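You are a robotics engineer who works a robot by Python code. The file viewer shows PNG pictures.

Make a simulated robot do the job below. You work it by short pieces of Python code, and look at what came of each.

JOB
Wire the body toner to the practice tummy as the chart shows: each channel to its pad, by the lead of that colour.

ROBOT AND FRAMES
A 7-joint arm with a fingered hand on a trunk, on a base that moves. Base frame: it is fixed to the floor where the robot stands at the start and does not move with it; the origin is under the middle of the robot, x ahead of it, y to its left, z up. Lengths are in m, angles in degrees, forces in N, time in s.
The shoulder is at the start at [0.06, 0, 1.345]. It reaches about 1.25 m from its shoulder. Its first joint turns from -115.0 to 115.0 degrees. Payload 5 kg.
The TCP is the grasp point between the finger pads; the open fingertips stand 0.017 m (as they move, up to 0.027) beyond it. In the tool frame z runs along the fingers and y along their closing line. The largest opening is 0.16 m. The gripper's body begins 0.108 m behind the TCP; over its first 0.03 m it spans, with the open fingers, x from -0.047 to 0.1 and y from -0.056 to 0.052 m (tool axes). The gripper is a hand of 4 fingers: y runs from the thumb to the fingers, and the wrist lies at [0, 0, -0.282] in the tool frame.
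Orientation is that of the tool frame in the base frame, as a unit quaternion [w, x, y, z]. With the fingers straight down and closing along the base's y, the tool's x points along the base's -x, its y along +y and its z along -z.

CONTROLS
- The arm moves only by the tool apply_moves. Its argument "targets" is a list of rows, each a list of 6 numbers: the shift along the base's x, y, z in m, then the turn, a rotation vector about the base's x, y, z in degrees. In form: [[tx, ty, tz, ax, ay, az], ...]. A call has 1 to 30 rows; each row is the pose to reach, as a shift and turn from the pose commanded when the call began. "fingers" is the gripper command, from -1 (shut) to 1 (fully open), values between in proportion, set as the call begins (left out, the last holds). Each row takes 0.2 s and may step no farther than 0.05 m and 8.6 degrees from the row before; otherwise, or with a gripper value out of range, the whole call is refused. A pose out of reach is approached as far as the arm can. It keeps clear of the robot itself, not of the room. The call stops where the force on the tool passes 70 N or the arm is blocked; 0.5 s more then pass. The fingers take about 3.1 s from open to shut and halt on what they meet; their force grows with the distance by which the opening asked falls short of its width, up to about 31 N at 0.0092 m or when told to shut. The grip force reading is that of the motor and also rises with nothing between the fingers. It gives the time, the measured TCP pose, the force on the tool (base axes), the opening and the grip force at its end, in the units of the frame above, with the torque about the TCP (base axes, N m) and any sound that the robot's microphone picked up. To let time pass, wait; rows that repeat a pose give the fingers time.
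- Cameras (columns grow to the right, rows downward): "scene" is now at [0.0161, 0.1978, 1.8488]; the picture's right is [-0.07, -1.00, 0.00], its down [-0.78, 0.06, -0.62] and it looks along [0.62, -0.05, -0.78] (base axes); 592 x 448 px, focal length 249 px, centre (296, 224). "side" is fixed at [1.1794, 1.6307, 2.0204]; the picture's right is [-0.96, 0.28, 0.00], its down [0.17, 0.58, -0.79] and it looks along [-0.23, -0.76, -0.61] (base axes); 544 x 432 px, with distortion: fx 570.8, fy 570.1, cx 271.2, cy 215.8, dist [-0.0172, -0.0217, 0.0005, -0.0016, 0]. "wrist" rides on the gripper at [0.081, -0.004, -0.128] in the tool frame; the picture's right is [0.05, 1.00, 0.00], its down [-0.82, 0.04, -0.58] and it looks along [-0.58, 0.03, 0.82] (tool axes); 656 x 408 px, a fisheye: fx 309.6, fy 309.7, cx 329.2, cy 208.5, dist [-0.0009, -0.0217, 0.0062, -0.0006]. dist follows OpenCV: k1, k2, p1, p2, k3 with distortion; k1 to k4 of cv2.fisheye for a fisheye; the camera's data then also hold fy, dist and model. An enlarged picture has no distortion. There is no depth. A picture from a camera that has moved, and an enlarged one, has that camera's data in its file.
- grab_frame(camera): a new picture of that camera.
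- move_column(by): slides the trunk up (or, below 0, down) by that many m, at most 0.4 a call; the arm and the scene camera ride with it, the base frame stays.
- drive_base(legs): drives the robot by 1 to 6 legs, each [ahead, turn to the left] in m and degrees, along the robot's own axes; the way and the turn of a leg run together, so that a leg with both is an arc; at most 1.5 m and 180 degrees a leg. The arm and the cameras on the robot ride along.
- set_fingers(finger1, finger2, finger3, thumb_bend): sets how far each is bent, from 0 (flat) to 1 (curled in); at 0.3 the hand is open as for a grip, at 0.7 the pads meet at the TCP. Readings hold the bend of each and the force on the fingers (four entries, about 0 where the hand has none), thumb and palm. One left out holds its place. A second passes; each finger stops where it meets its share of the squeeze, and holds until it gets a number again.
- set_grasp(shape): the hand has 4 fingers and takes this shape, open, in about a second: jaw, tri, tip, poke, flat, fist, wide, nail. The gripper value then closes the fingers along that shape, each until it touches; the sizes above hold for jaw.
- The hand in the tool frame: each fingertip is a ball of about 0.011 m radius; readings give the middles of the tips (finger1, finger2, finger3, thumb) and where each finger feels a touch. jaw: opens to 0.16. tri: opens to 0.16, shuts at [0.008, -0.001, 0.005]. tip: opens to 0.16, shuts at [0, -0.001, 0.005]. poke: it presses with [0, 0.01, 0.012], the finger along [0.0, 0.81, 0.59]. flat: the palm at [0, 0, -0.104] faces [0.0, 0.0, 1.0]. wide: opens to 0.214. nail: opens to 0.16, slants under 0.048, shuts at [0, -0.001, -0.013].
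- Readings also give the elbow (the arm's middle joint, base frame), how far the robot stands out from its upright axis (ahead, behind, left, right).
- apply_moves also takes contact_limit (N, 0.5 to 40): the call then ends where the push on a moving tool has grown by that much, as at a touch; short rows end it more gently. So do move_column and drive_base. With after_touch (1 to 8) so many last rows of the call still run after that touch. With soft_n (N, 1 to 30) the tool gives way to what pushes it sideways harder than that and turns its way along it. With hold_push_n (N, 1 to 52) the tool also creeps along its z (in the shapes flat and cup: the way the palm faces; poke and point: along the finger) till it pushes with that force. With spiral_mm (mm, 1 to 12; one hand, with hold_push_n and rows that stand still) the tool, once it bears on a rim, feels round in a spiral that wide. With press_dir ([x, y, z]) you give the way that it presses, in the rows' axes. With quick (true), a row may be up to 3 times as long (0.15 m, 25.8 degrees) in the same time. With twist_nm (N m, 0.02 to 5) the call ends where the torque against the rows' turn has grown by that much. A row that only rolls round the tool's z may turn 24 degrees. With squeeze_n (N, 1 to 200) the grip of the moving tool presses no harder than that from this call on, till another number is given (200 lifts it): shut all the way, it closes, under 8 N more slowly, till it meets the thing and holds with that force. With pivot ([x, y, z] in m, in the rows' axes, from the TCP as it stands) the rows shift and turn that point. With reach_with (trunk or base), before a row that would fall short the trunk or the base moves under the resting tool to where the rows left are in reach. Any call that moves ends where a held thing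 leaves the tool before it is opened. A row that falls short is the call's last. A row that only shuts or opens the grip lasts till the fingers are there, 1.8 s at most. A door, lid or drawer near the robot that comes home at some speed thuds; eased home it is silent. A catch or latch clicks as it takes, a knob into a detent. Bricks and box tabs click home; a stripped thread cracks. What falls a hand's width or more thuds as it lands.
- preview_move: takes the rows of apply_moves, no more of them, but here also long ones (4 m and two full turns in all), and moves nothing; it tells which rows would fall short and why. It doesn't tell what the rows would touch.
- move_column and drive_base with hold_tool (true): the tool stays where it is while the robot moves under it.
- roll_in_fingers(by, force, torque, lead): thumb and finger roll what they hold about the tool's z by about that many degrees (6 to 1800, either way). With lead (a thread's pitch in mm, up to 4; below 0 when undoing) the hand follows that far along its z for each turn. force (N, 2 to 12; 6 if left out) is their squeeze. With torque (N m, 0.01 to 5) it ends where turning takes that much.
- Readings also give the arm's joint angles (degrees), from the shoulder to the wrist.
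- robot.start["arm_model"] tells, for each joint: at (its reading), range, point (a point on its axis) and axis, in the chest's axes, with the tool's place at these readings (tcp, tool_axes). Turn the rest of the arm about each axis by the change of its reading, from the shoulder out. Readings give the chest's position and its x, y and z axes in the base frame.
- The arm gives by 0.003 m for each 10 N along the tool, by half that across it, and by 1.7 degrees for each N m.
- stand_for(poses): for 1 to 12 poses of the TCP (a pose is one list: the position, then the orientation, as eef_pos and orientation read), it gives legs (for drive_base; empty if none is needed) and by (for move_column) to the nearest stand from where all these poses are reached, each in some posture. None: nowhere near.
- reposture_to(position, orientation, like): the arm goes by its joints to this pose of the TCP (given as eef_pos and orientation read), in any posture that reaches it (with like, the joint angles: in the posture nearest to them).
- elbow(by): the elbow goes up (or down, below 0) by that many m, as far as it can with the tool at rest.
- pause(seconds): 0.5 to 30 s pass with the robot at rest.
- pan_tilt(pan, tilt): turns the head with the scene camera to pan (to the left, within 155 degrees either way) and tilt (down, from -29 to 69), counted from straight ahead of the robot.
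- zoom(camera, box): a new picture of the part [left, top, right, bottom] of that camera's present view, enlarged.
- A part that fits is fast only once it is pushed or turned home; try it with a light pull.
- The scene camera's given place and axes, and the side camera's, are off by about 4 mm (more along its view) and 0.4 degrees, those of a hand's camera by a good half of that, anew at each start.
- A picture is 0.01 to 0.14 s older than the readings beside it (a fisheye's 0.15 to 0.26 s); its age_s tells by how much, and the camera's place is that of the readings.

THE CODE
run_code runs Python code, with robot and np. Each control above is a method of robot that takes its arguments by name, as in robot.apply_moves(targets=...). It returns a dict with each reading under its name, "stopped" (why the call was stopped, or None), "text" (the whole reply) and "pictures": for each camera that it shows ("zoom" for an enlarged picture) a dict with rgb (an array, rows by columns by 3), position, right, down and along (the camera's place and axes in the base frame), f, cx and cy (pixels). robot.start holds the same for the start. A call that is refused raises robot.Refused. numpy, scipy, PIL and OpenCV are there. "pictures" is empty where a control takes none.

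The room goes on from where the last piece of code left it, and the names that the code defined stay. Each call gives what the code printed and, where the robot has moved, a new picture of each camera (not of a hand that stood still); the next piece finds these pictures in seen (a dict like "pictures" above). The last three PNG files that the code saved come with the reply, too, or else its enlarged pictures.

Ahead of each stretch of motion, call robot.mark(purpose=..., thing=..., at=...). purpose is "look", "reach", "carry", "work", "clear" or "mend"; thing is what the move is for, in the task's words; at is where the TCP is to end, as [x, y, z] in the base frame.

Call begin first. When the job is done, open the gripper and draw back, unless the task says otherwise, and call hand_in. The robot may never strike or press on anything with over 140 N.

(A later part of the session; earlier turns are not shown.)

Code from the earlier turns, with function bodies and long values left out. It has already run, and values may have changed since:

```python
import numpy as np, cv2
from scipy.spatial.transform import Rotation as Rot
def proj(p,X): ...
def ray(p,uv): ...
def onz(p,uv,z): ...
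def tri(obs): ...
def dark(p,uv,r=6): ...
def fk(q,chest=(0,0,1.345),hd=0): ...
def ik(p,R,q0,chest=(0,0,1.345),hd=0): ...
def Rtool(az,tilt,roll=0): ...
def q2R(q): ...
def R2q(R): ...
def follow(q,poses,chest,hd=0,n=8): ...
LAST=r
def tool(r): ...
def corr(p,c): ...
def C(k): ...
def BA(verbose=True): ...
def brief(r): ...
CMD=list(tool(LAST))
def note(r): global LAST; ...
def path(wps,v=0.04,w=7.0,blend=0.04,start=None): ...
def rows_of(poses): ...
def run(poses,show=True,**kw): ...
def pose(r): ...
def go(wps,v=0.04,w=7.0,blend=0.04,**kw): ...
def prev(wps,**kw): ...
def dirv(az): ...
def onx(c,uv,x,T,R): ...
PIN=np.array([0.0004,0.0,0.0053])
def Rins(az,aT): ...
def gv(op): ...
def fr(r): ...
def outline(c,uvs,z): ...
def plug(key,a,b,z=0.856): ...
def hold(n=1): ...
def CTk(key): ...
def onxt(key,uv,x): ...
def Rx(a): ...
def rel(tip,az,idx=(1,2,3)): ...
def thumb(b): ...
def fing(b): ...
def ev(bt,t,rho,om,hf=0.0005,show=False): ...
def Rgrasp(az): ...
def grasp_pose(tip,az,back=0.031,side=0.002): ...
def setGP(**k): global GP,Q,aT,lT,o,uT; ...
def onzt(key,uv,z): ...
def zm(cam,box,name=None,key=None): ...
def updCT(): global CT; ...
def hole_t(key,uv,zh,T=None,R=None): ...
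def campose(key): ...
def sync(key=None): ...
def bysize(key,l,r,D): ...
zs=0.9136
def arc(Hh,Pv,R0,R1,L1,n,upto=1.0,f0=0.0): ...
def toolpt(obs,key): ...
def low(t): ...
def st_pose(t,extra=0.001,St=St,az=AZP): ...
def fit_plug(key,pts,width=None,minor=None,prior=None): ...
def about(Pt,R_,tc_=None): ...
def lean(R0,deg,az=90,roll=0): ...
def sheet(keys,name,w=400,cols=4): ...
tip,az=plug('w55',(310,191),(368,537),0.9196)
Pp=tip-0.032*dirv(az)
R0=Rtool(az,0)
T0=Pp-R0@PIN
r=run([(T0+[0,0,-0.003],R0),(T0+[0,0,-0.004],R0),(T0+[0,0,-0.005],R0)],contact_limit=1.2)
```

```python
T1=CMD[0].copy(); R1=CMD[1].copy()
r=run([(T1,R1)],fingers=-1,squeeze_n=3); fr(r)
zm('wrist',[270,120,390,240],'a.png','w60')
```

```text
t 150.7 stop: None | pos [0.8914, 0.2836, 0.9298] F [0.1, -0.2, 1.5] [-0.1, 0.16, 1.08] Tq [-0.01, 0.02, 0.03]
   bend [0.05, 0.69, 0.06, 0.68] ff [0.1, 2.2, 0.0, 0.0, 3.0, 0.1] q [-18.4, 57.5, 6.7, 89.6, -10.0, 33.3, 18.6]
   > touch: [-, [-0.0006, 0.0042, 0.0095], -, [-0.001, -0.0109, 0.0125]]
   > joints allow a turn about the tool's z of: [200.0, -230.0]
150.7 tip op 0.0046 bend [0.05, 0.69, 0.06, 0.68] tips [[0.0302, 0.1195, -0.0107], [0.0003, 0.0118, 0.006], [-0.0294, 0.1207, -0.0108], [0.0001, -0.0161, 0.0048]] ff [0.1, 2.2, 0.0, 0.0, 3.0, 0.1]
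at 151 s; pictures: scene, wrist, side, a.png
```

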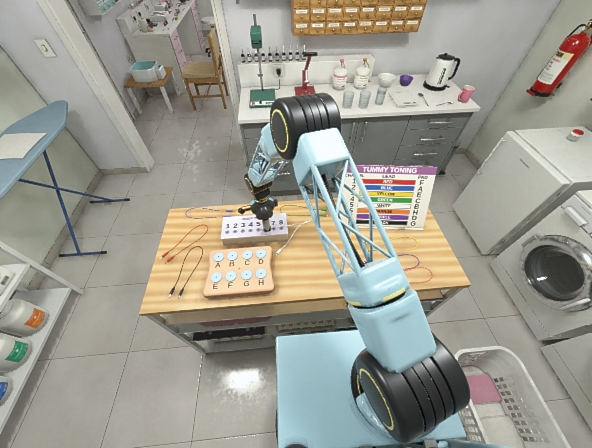

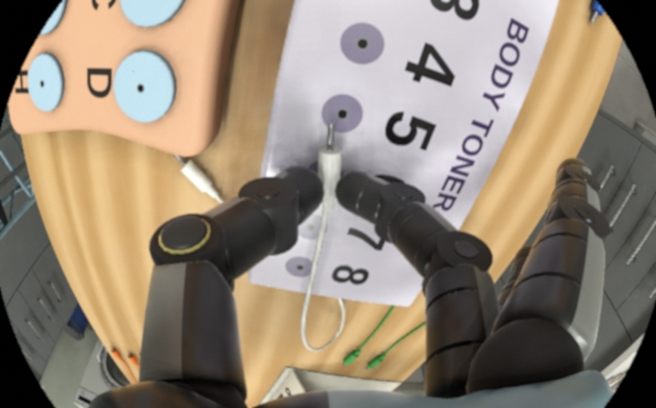

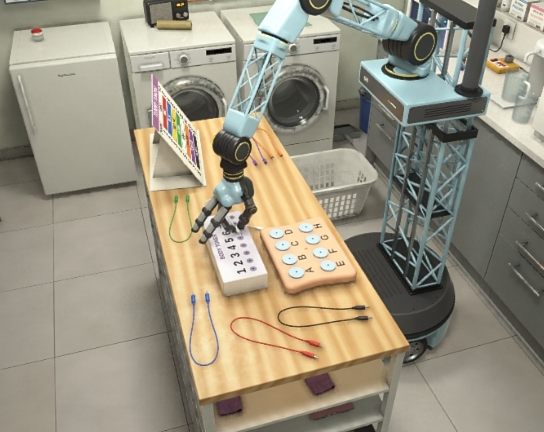

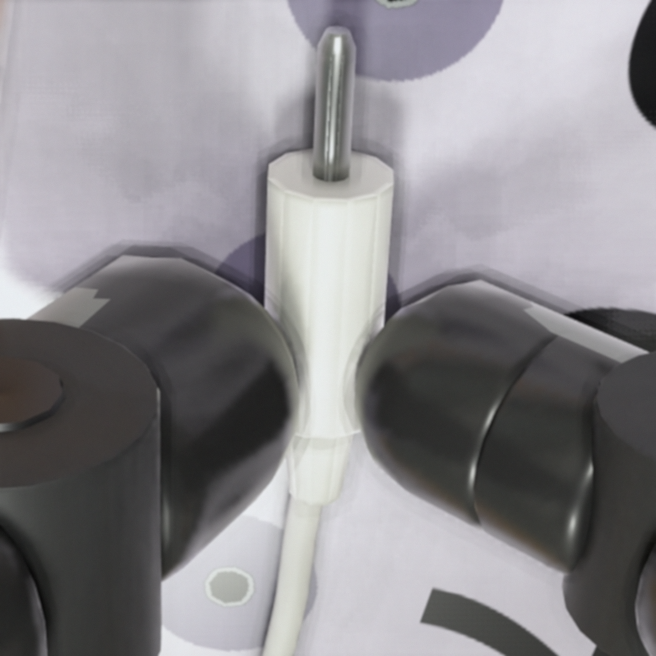

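```python
tip,az=plug('w60',(336,27),(315,500),0.9196)
Pc=tip-0.032*dirv(az)
pT=R1.T@(Pc-T1); print(Pc,pT)
R2=Rtool(90.5+(101.4-az)*0,0)
R2=Rot.from_euler('z',90.5-az,degrees=True).as_matrix()@R1
Pe=np.array([0.8595,0.284,Pc[2]+0.0003])
T2=Pe-R2@pT
robot.mark(purpose='carry',thing='white lead plug',at=[float(x) for x in T2])
r=go([(T2,R2)],v=0.008,w=3); fr(r)
zm('wrist',[270,110,390,230],'a.png','w61')
```

```text
tip [0.8836 0.3164 0.9196] az 102.3 len 0.0511
[0.8905 0.2852 0.9196] [ 0.001  -0.0016  0.0117]
t 152.2 stop: None | pos [0.8611, 0.2824, 0.9309] F [0.7, 0.9, 0.8]  Tq [0.01, -0.02, -0.02]
   bend [0.11, 0.69, 0.13, 0.69] ff [0.0, 3.5, 0.1, 0.0, 2.8, 0.1] q [-21.3, 55.3, 3.6, 95.0, -5.9, 29.6, 28.5]
   > touch: [-, [-0.0001, 0.0031, 0.0105], -, [0.0, -0.006, 0.0098]]
   > joints allow a turn about the tool's z of: [190.0, -240.0]
152.2 tip op 0.0028 bend [0.11, 0.69, 0.13, 0.69] tips [[0.0294, 0.1135, -0.0062], [-0.001, 0.0124, 0.0069], [-0.0297, 0.1117, -0.0051], [-0.0005, -0.0148, 0.0037]] ff [0.0, 3.5, 0.1, 0.0, 2.8, 0.1]
at 152 s; pictures: scene, wrist, side, a.png
```

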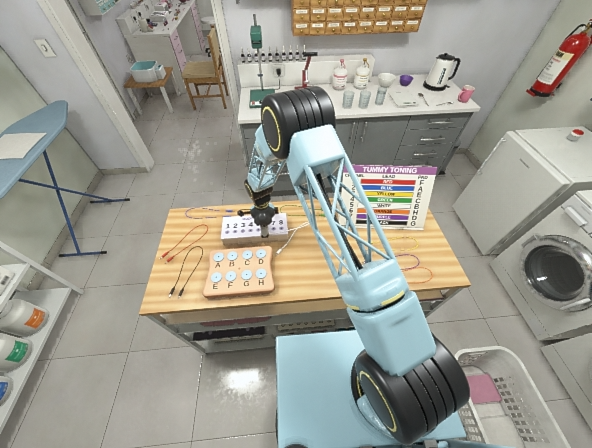

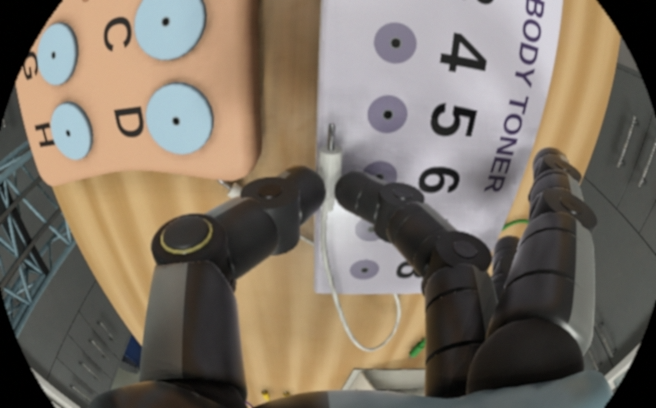

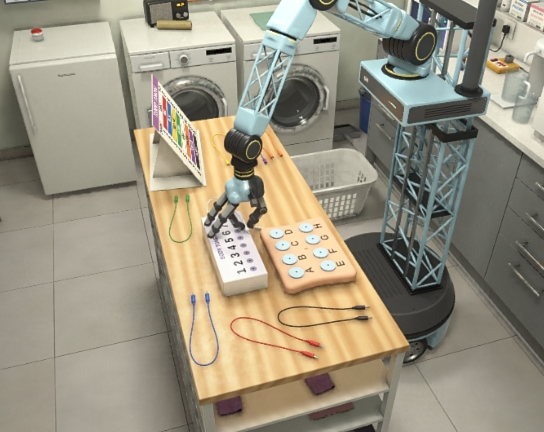

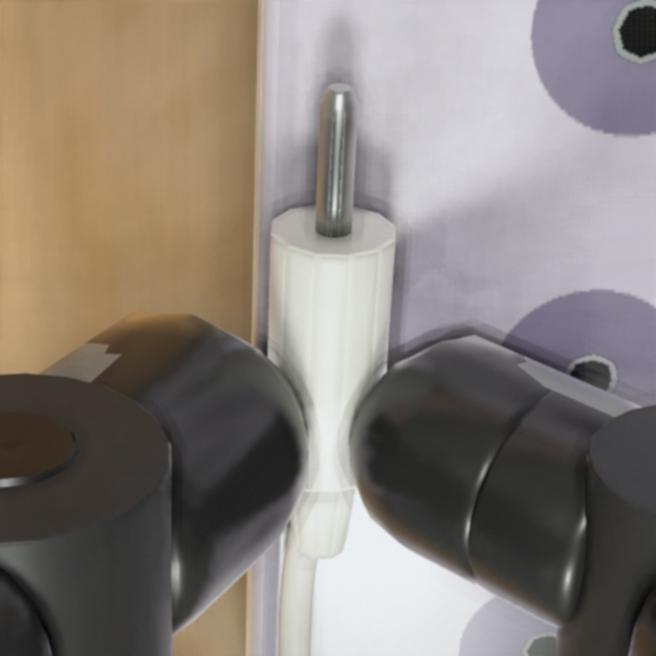

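```python
PIN=np.array([0.0,-0.001,0.0052])
tT,aT=fit_plug('w61',{0:(340,86),0.014:(333,232),0.050:(320,548)},width=(0.015,125))
T,R=CMD; tw=T+R@tT; aw=R@aT; print('tip',tw,'axis',aw)
def onzc(key,uv,z):
    T,R=CMD; return T+R@hole_t(key,uv,z)
zp=(tw-0.032*aw)[2]; print('zp',zp)
for uv in [(259,0),(255,200),(249,640)]: print('edge',onzc('w61',uv,zp-0.008))
print('plug',onzc('w61',(340,86),zp),onzc('w61',(320,548),zp))
```

```text
tip [ 0.0322 -0.0014  0.0143] phi 88.0 skew -0.8 res [-0.2 -0.   0.3  0.  -0.1 -0.  -0. ]
tip [0.8599 0.3153 0.9174] axis [-0.0104  0.9995 -0.0306]
zp 0.9184211020663527
edge [0.8523 0.3205 0.9104]
edge [0.8523 0.301  0.9104]
edge [0.8529 0.2455 0.9104]
plug [0.8599 0.3156 0.9184] [0.8605 0.2649 0.9184]
at 152 s; pictures: none, as the robot has not moved
```

```python
def swing(Pa,az0,Pb,az1,tilt,roll,n=4,hf=(0.0150,0.0135)):
    """waypoints from the upright pinch to the rolled one; Pa, Pb: points on the plug's axis"""
    wps=[]
    for u in np.linspace(0,1,n+1)[1:]:
        ro=roll*min(1,u*1.25); R=Rtool(az0+(az1-az0)*u,tilt*u,ro)
        h=(hf[0] if u<1 else hf[1])-0.006-0.019*np.sin(np.radians(abs(ro)))
        Pq=Pa+(Pb-Pa)*u+[0,0,h]
        wps.append((Pq-R@PIN,R))
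    return wps
Pa=np.array([0.8602,0.2834,0.9184]); Pb=np.array([0.8568,0.2834,0.9184])
wps=swing(Pa,89.5,Pb,90.5,57,-20)
for p,R in wps: print(p,p+R@PIN)
prev(wps)
robot.mark(purpose='reach',thing='white lead plug',at=[float(x) for x in wps[-1][0]])
r=go(wps,v=0.01,w=5,blend=0.002,fingers=gv(0.015),squeeze_n=200); fr(r)
zm('wrist',[270,110,390,230],'a.png','w62')
zm('side',[200,205,280,285],'b.png','sd62')
```

```text
[0.8598 0.2821 0.9305] [0.8593 0.2834 0.9253]
[0.8585 0.2809 0.928 ] [0.8585 0.2834 0.9233]
[0.8574 0.2799 0.9252] [0.8577 0.2834 0.9213]
[0.8568 0.279  0.9224] [0.8568 0.2834 0.9194]
every row is in reach
fingertips at the last pose, as now bent (base frame): [[0.954, 0.291, 0.988], [0.869, 0.285, 0.922], [0.97, 0.259, 0.939], [0.843, 0.282, 0.915]]
t 155.4 stop: None | pos [0.8564, 0.2793, 0.9223] F [0.4, 0.4, -0.7]  Tq [0.01, 0.02, 0.0]
   bend [0.03, 0.66, 0.02, 0.66] ff [0.0, 0.0, 0.1, 0.0, 0.0, 0.0] q [42.2, 92.7, 59.2, 105.5, -27.9, 9.7, -13.2]
   > joints allow a turn about the tool's z of: [270.0, -100.0]
155.4 tip op 0.014 bend [0.03, 0.66, 0.02, 0.66] tips [[0.0306, 0.1223, -0.012], [0.0, 0.0173, 0.006], [-0.0294, 0.1227, -0.0129], [0.0001, -0.021, 0.004]] ff [0.0, 0.0, 0.1, 0.0, 0.0, 0.0]
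at 156 s; pictures: scene, wrist, side, a.png, b.png
```

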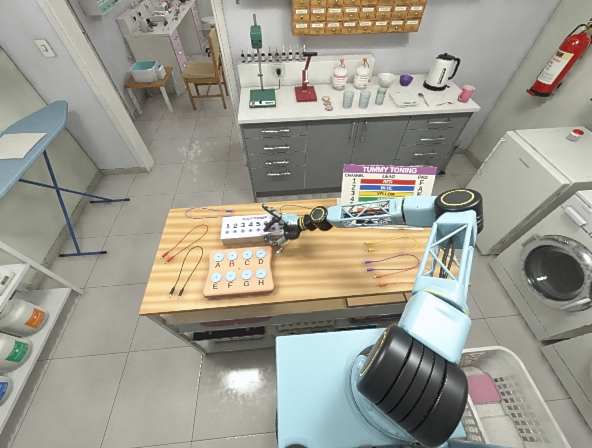

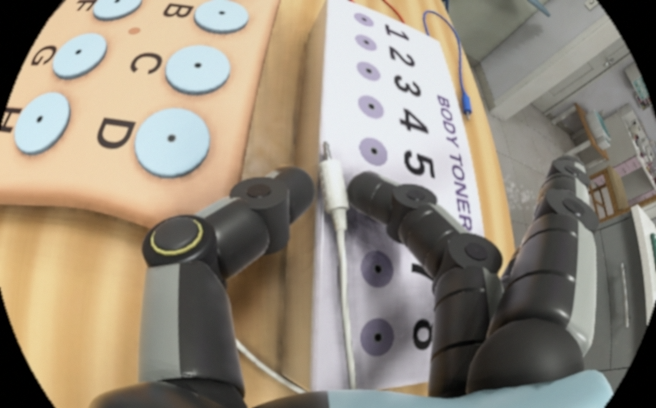

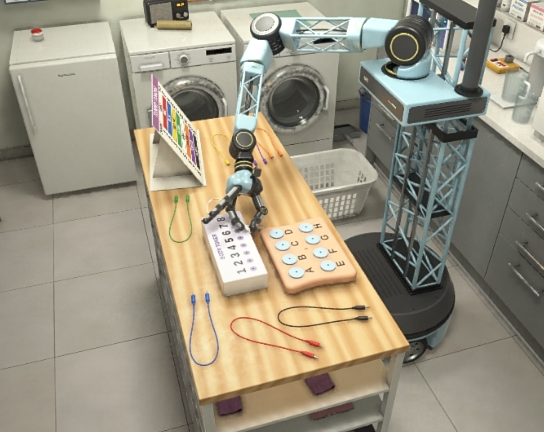

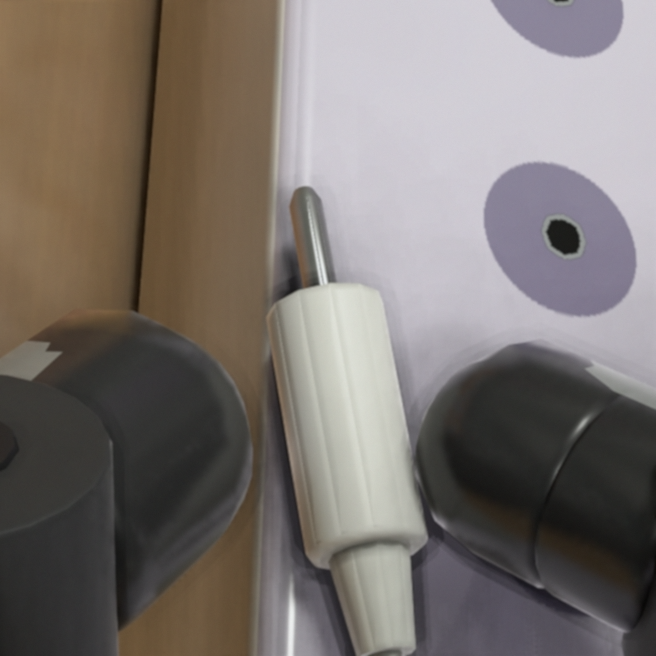

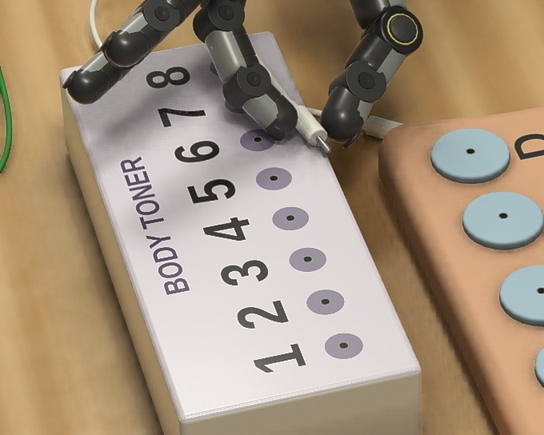

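```python
def inhand(key,tipuv,reluv,w=None,sw=0.039,extra=None,prior=None):
    pts={0:tipuv,0.050:reluv}
    if extra: pts.update(extra)
    tT,aT=fit_plug(key,pts,width=(sw,w) if w else None,prior=prior)
    s=(tT-PIN)@aT; X=tT-s*aT; d=X-PIN; n=np.array([aT[2],0,-aT[0]])
    print('s %.1f  off: y %.1f, toward the camera side %.1f mm'%(s*1e3,d[1]*1e3,d@n*1e3))
    return tT,aT
tT,aT=inhand('w62',(302,186),(386,655),w=np.hypot(427-305,535-552))
T,R=CMD; print(T+R@tT,R@aT); print(LAST['elbow'])
a=onzc('w62',(302,186),0.9184); b=onzc('w62',(386,655),0.9184); print(a,b,np.linalg.norm(a-b))
for uv in [(283,0),(268,300),(255,640)]: print('edge',onzc('w62',uv,0.9104))
```

```text
tip [ 0.0163 -0.0042  0.029 ] phi 38.3 skew -11.3 res [ 0.  0. -0.  0. -0.]
s 28.8  off: y 2.4, toward the camera side -2.0 mm
[0.8533 0.3122 0.9189] [-0.2231  0.9746  0.0189]
[0.6111, -0.3091, 1.2949]
[0.8535 0.3126 0.9184] [0.8642 0.2633 0.9184] 0.05043023241391891
edge [0.853  0.3426 0.9104]
edge [0.8532 0.3032 0.9104]
edge [0.8539 0.2655 0.9104]
at 156 s; pictures: none, as the robot has not moved
```

```python
T,R=CMD[0].copy(),CMD[1].copy()
T3=T+[0.0003,-0.0025,-0.0003]
r=run([(T3,R),(T3,R)],show=False)
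r=run([(T3,R)],fingers=-1,squeeze_n=10); fr(r)
zm('wrist',[270,110,390,230],'a.png','w63')
```

```text
t 157.3 stop: None | pos [0.8559, 0.2766, 0.9222] F [1.3, 1.2, 1.7] [0.45, 0.0, 0.87] Tq [0.03, -0.05, -0.01]
   bend [0.05, 0.68, 0.05, 0.68] ff [0.0, 8.8, 0.0, 0.1, 6.7, 0.0] q [42.6, 93.0, 59.3, 105.5, -28.0, 9.9, -13.4]
   > touch: [-, [-0.0028, 0.0076, 0.0088], -, [0.0003, -0.0057, 0.0066]]
   > joints allow a turn about the tool's z of: [270.0, -100.0]
157.3 tip op 0.0077 bend [0.05, 0.68, 0.05, 0.68] tips [[0.0291, 0.1199, -0.0116], [0.0003, 0.0139, 0.0057], [-0.0296, 0.1206, -0.0094], [-0.0004, -0.0157, 0.0044]] ff [0.0, 8.8, 0.0, 0.1, 6.7, 0.0]
at 157 s; pictures: scene, wrist, side, a.png
```

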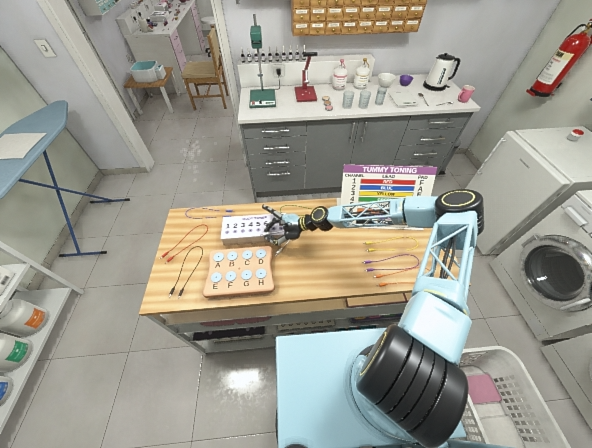

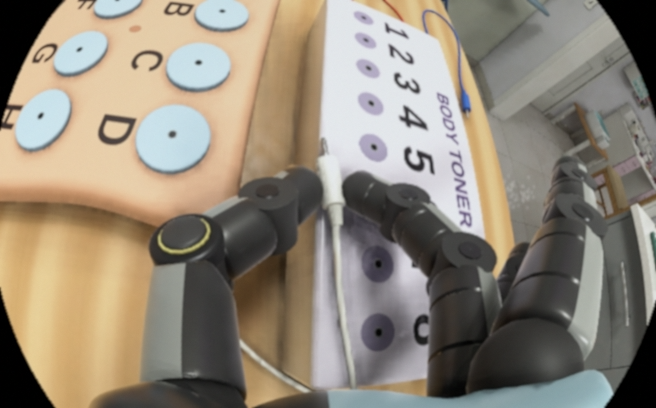

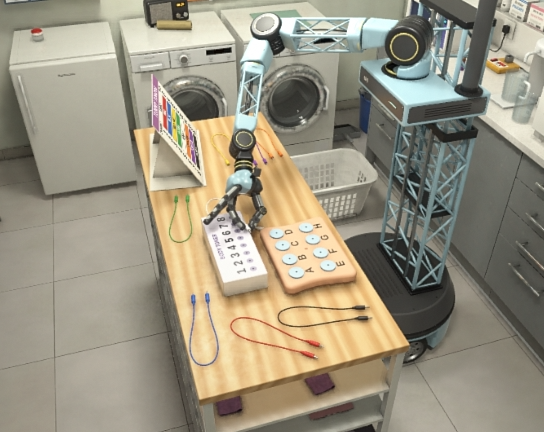

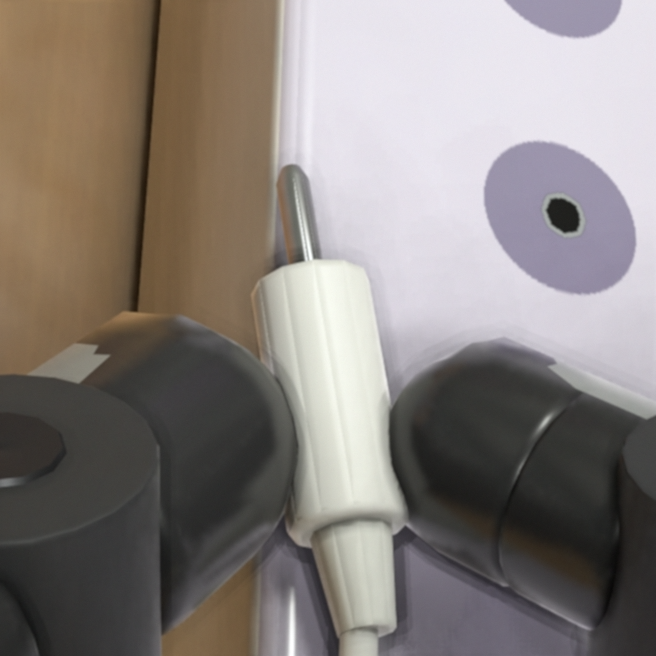

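```python
tT,aT=inhand('w63',(290,164),(367,631),w=np.hypot(407-286,522-535))
Ri=Rins(90,aT); print(Ri)
S5=np.array([0.8885,0.3205,0.9125])
Ti=S5+[0,0,0.015]-Ri@tT; print(Ti)
T,R=CMD
wps=[(T+[0.002,0,0.03],R),(Ti+[0,-0.01,0.02],Ri),(Ti,Ri)]
prev(wps)
```

```text
tip [ 0.0176 -0.0056  0.0313] phi 39.6 skew -10.7 res [ 0. -0.  0.  0.  0.]
s 31.7  off: y 1.3, toward the camera side -3.0 mm
[[ 0.      0.971   0.2391]
 [ 0.7793  0.1498 -0.6084]
 [-0.6266  0.1864 -0.7567]]
[0.8864 0.3266 0.9633]
every row is in reach
fingertips at the last pose, as now bent (base frame): [[0.999, 0.373, 0.973], [0.901, 0.325, 0.961], [0.998, 0.325, 1.01], [0.872, 0.322, 0.957]]
at 157 s; pictures: scene, wrist, side
```

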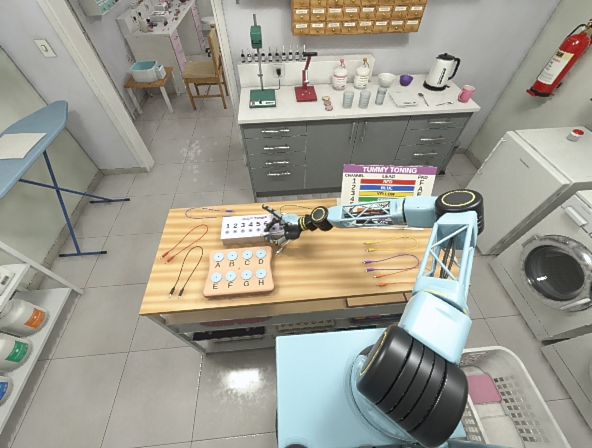

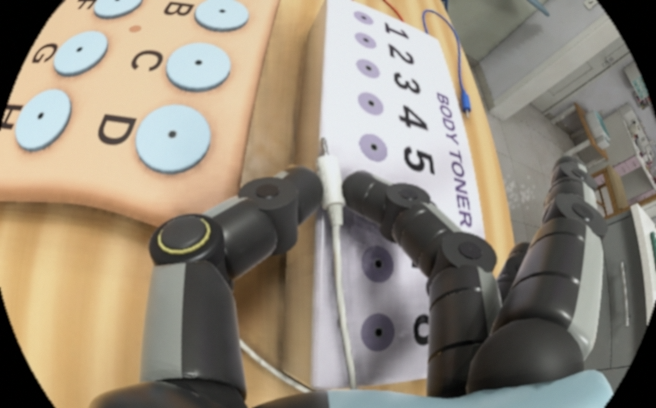

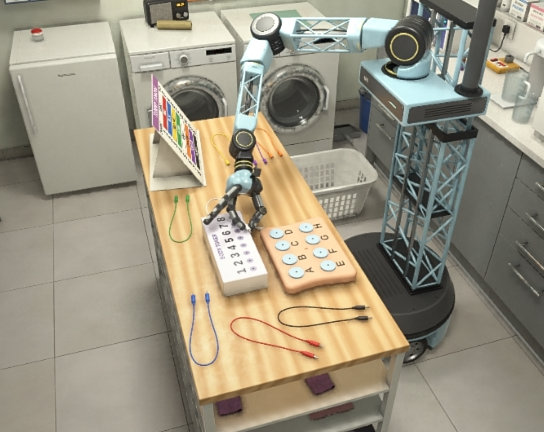

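```python
robot.mark(purpose='carry',thing='white lead plug to channel 5',at=[float(x) for x in Ti])
wps=[(T+[0.004,0,0.025],R),(Ti+[0,-0.005,0.012],Ri),(Ti,Ri)]
r=go(wps,v=0.02,w=5,blend=0.015); fr(r)
zm('wrist',[270,100,390,220],'a.png','w64')
zm('side',[195,185,295,285],'b.png','sd64')
```

```text
t 162.5 stop: None | pos [0.8855, 0.3266, 0.9635] F [0.3, 0.5, -0.7]  Tq [0.04, 0.0, -0.01]
   bend [0.25, 0.68, 0.24, 0.68] ff [0.1, 4.2, 0.1, 0.0, 4.2, 0.0] q [-57.4, 68.8, -28.9, 78.4, -14.2, 52.4, 47.5]
   > touch: [-, [-0.0013, 0.0063, 0.0061], -, [-0.0013, -0.0053, 0.006]]
   > joints allow a turn about the tool's z of: [160.0, -250.0]
162.5 tip op 0.0068 bend [0.25, 0.68, 0.24, 0.68] tips [[0.0302, 0.0989, 0.0027], [0.0003, 0.0139, 0.0057], [-0.03, 0.0975, 0.002], [-0.0004, -0.0157, 0.0044]] ff [0.1, 4.2, 0.1, 0.0, 4.2, 0.0]
at 163 s; pictures: scene, wrist, side, a.png, b.png
```

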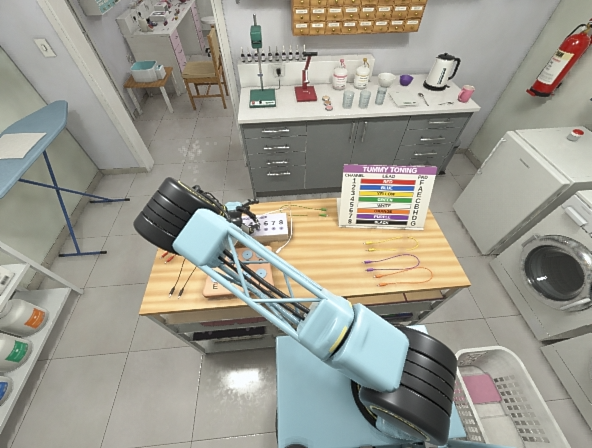

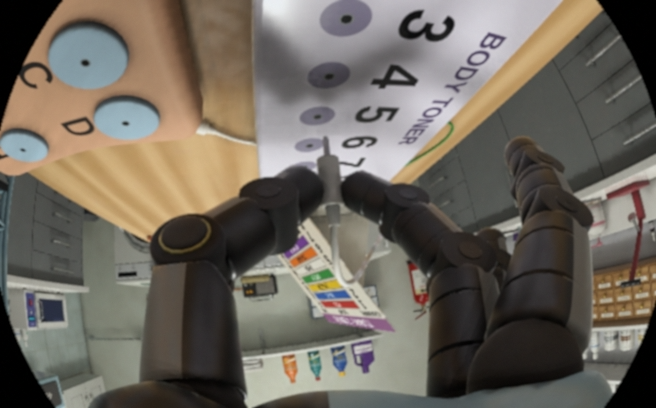

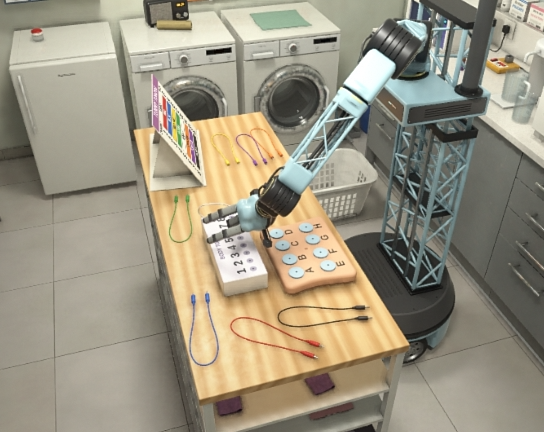

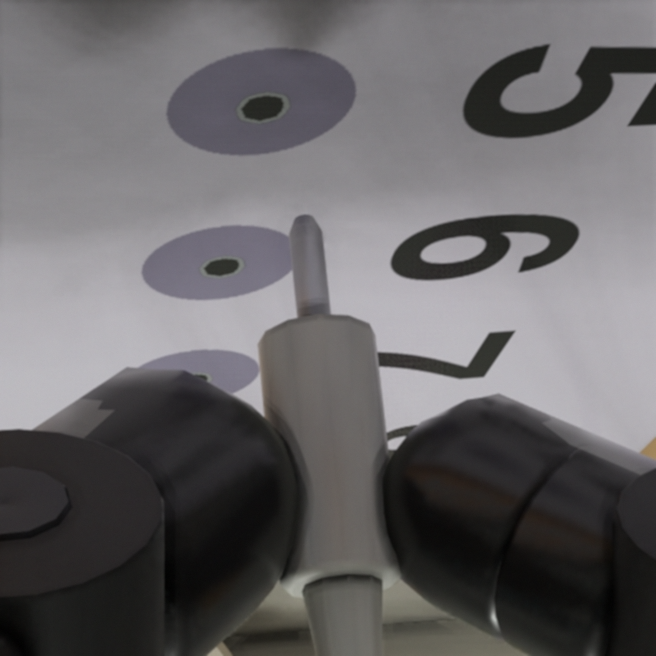

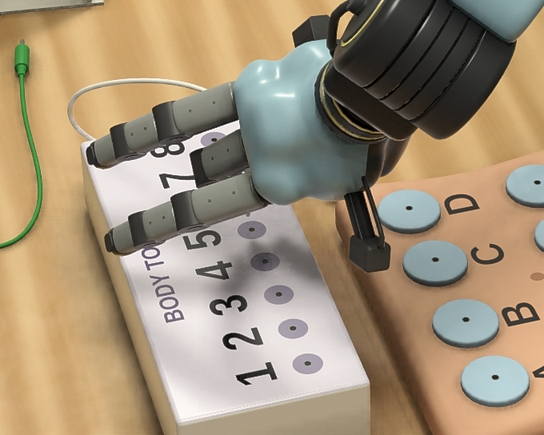

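```python
zm('wrist',[270,100,390,240],'a.png','w65')
zm('wrist',[250,170,410,330],'b.png','w66')
print({k:v for k,v in LAST.items() if k not in ('pictures','text')})
```

```text
{'stopped': None, 'clock': 162.5, 'eef_pos': [0.8855, 0.3266, 0.9635], 'orientation': [0.315, 0.634, 0.689, -0.155], 'wrist_force': [0.3, 0.5, -0.7], 'torque': [0.04, 0.0, -0.01], 'opening': 0.0068, 'finger_force': 4.8, 'shape': 'tip', 'bend': [0.25, 0.68, 0.24, 0.68], 'finger forces': [0.1, 4.2, 0.1, 0.0, 4.2, 0.0], 'fingertips': [[0.0302, 0.0989, 0.0027], [0.0003, 0.0139, 0.0057], [-0.03, 0.0975, 0.002], [-0.0004, -0.0157, 0.0044]], 'touch': [None, [-0.0013, 0.0063, 0.0061], None, [-0.0013, -0.0053, 0.006]], 'joint angles': [-57.4, 68.8, -28.9, 78.4, -14.2, 52.4, 47.5], 'elbow': [0.4943, 0.3933, 1.4862], "joints allow a turn about the tool's z of": [160.0, -250.0], 'trunk travel left (down, up)': [-0.697, 0.293], 'robot x, y, heading': [0.1594, 0.0007, -0.1], 'stands out': [0.838, 0.31, 0.568, 0.35], 'chest position': [0.1568, 0.0008, 1.3413], 'chest axes': [[1.0, -0.0037, 0.0001], [0.0037, 1.0, -0.0005], [-0.0001, 0.0005, 1.0]], 'head pan, tilt': [-4.3, 51.7]}
at 163 s; pictures: a.png, b.png
```

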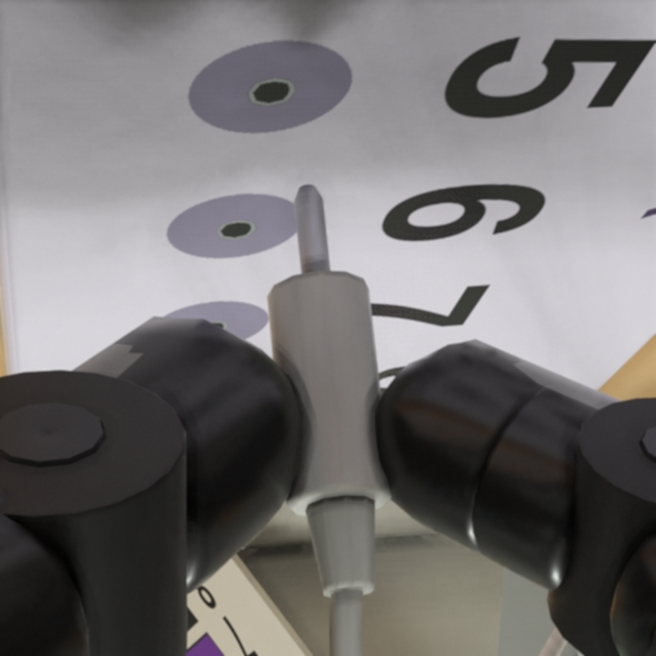

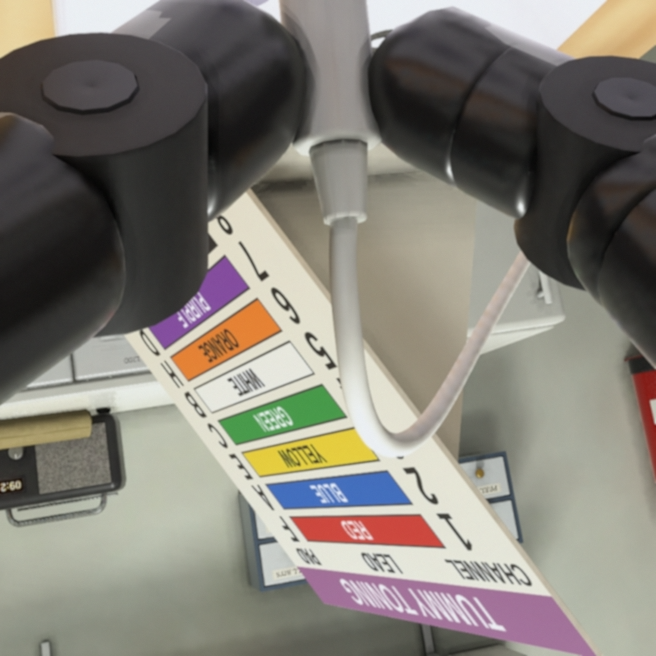

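```python
tT,aT=inhand('w65',(307,184),(347,591),w=104.5,extra={0.0145:(318.5,292),0.0395:(338,508)})
T,R=CMD
print('axis world',R@aT,'tip world',T+R@tT)
h=bysize('w65',(189,95),(352,77),0.020); print('hole by size',h,T+R@h)
h6=bysize('w65',(166,233),(302,219),0.020); print('hole6 by size',T+R@h6)
for z in (0.9115,0.9125,0.9135):
    print(z,onzc('w65',(270,91),z),onzc('w65',(235,230),z))
```

```text
tip [ 0.0192 -0.0042  0.0302] phi 42.5 skew -7.3 res [ 0.1 -1.3 -0.   1.9 -0.2  2.8  0.1 -3.4 -0.1]
s 31.6  off: y 0.8, toward the camera side -2.7 mm
axis world [ 0.0513  0.0587 -0.997 ] tip world [0.8895 0.3227 0.9276]
hole by size [ 0.0273 -0.0092  0.0401] [0.8871 0.3222 0.9141]
hole6 by size [0.8872 0.2863 0.9143]
0.9115 [0.8883 0.3169 0.9115] [0.8886 0.2795 0.9115]
0.9125 [0.8879 0.3185 0.9125] [0.8882 0.2814 0.9125]
0.9135 [0.8875 0.3201 0.9135] [0.8878 0.2834 0.9135]
at 163 s; pictures: none, as the robot has not moved
```

```python
H=np.array([0.8873,0.3212,0.9137])
Ri=Rins(90,aT)
Ti=H+[0,0,0.004]-Ri@tT
r=go([(Ti,Ri)],v=0.006,w=2,squeeze_n=16,fingers=-1); fr(r); print(r['finger_force'])
zm('wrist',[270,100,390,240],'a.png','w67')
zm('wrist',[295,105,355,165],'b.png','w68')
```

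```text
t 164.0 stop: None | pos [0.8866, 0.328, 0.9522] F [0.3, 0.2, -0.1]  Tq [-0.01, -0.01, -0.02]
   bend [0.26, 0.68, 0.27, 0.68] ff [0.0, 6.5, 0.0, 0.1, 6.5, 0.1] q [-55.7, 71.9, -27.9, 72.5, -13.1, 59.7, 46.2]
   > touch: [-, [-0.0008, 0.0057, 0.006], -, [-0.001, -0.006, 0.006]]
   > joints allow a turn about the tool's z of: [160.0, -240.0]
164.0 tip op 0.0073 bend [0.26, 0.68, 0.27, 0.68] tips [[0.0295, 0.0946, 0.0043], [0.0003, 0.0139, 0.0057], [-0.0303, 0.0956, 0.0039], [-0.0004, -0.0157, 0.0044]] ff [0.0, 6.5, 0.0, 0.1, 6.5, 0.1]
7.0
at 164 s; pictures: scene, wrist, side, a.png, b.png
```

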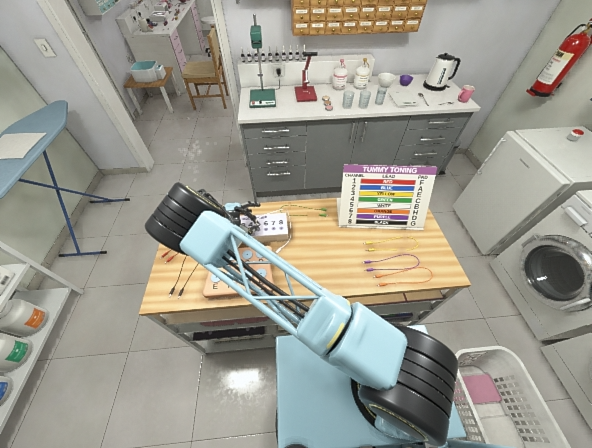

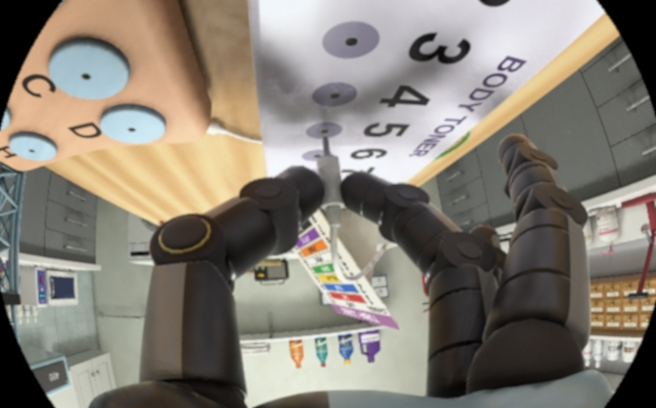

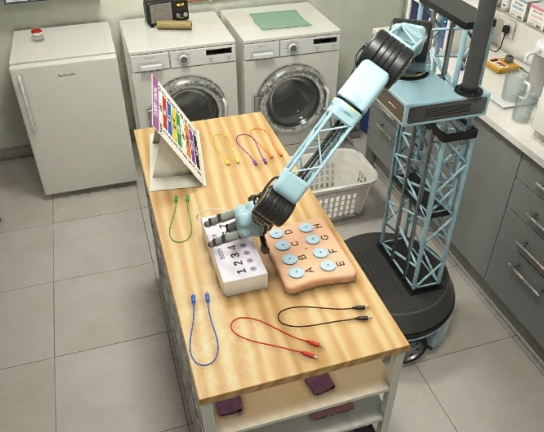

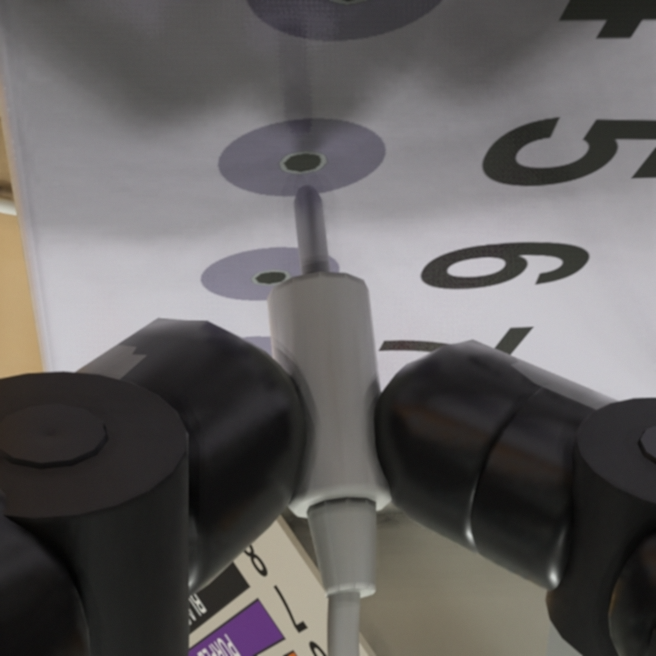

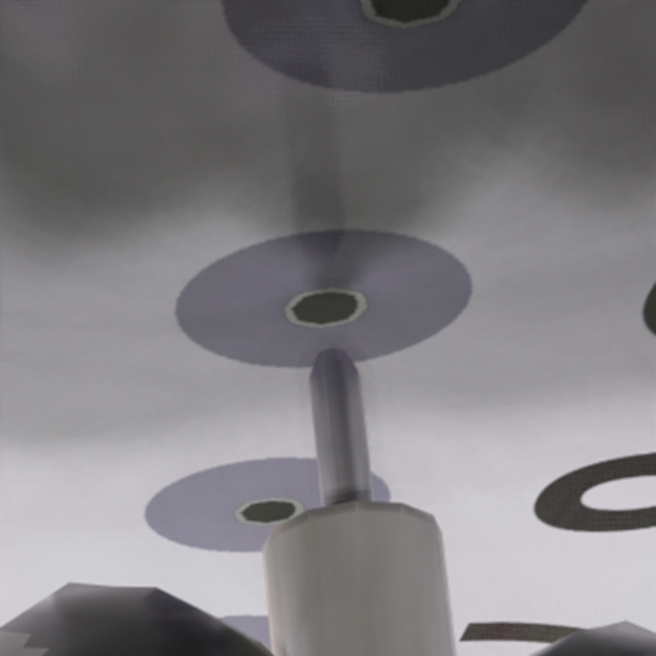

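```python
T,R=CMD[0].copy(),CMD[1].copy()
robot.mark(purpose='work',thing='white lead plug into channel 5',at=[float(x) for x in T+[0,0,-0.0172]])
r=run([(T+[0,0,-d],R) for d in np.arange(0.002,0.0121,0.002)],contact_limit=3,squeeze_n=24); fr(r)
print(CMD[0]-T)
zm('wrist',[270,100,390,240],'a.png','w69')
zm('wrist',[295,105,355,165],'b.png','w70')
```

```text
t 166.0 stop: stopped in row 6: the force on the tool changed by as much as was asked; the commanded pose now lies on the row's line, as far along as the tool got | pos [0.8869, 0.3281, 0.9435] F [0.2, -0.2, -1.1]  Tq [-0.02, -0.01, 0.0]
   bend [0.27, 0.69, 0.27, 0.68] ff [0.1, 15.9, 0.0, 0.0, 15.9, 0.0] q [-55.6, 72.6, -27.7, 72.0, -13.0, 59.5, 46.4]
   > touch: [-, [-0.0008, 0.0058, 0.0064], -, [-0.0007, -0.0063, 0.006]]
   > joints allow a turn about the tool's z of: [160.0, -240.0]
   > stopped in row 6: the force on the tool changed by as much as was asked; the commanded pose now lies on the row's line, as far along as the tool got
166.0 tip op 0.0065 bend [0.27, 0.69, 0.27, 0.68] tips [[0.0299, 0.0936, 0.0033], [-0.0001, 0.0126, 0.0059], [-0.0303, 0.0956, 0.0039], [-0.0006, -0.015, 0.0043]] ff [0.1, 15.9, 0.0, 0.0, 15.9, 0.0]
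[ 0.0006  0.0008 -0.0097]
at 166 s; pictures: scene, wrist, side, a.png, b.png
```

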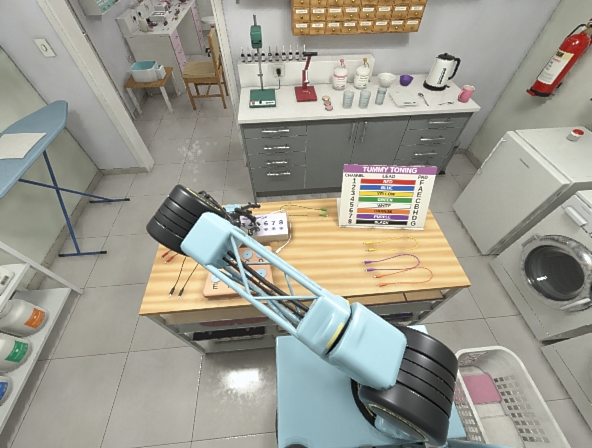

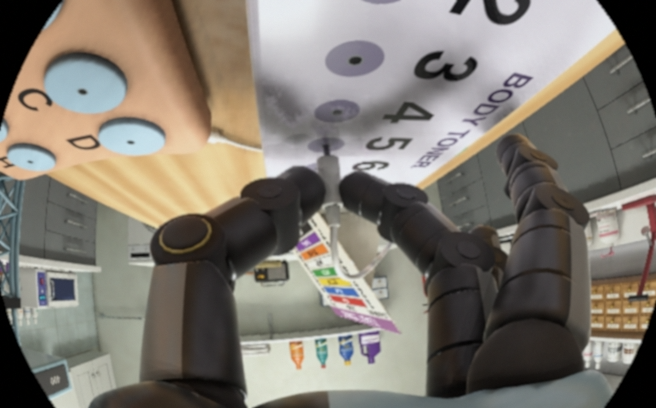

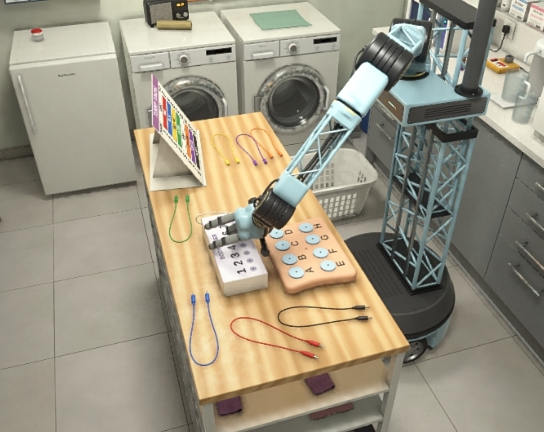

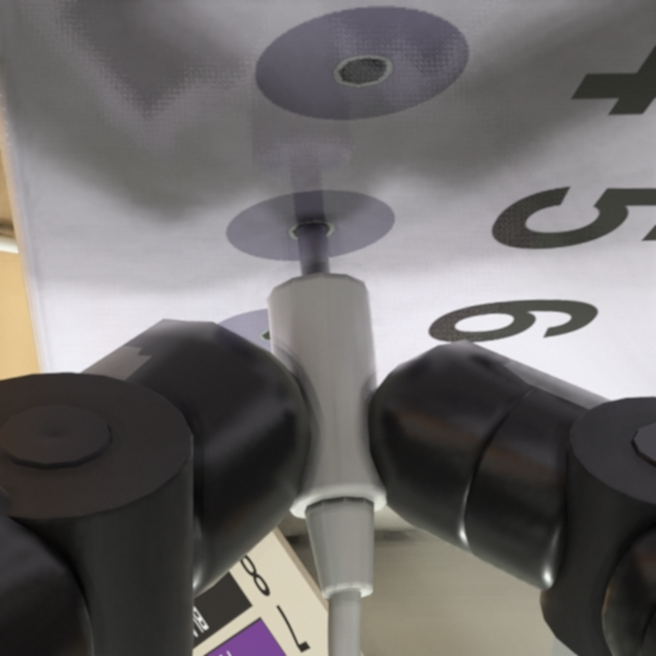

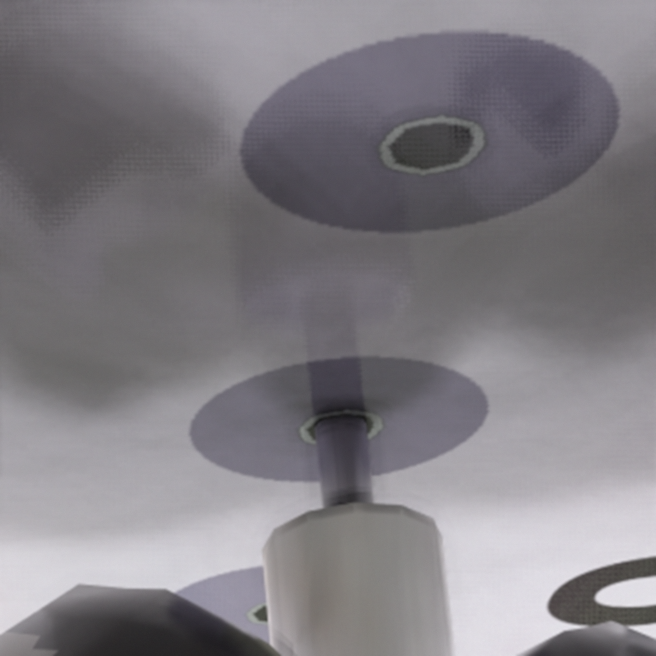

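```python
T,R=CMD[0].copy(),CMD[1].copy(); T[:2]-=[0.0003,0.0004]
r=run([(T+[0,0,-d],R) for d in np.arange(0.002,0.0121,0.002)],contact_limit=11); fr(r)
print(CMD[0]-T)
zm('wrist',[270,100,390,240],'a.png','w71')
zm('wrist',[295,125,355,185],'b.png','w72')
```

```text
t 167.9 stop: stopped in row 6: the force on the tool changed by as much as was asked; the commanded pose now lies on the row's line, as far along as the tool got | pos [0.887, 0.3275, 0.937] F [0.0, -1.2, 1.4]  Tq [-0.01, 0.04, 0.0]
   bend [0.27, 0.69, 0.28, 0.68] ff [0.1, 22.0, 0.0, 0.0, 21.9, 0.0] q [-55.5, 73.1, -27.7, 71.9, -13.0, 59.2, 46.6]
   > touch: [-, [-0.0013, 0.0062, 0.006], -, [-0.0003, -0.0056, 0.0061]]
   > joints allow a turn about the tool's z of: [160.0, -240.0]
   > stopped in row 6: the force on the tool changed by as much as was asked; the commanded pose now lies on the row's line, as far along as the tool got
167.9 tip op 0.0064 bend [0.27, 0.69, 0.28, 0.68] tips [[0.0297, 0.0939, 0.0054], [-0.0001, 0.0126, 0.0059], [-0.0298, 0.0937, 0.0057], [-0.0006, -0.015, 0.0043]] ff [0.1, 22.0, 0.0, 0.0, 21.9, 0.0]
[ 0.0004 -0.0002 -0.0065]
at 168 s; pictures: scene, wrist, side, a.png, b.png
```

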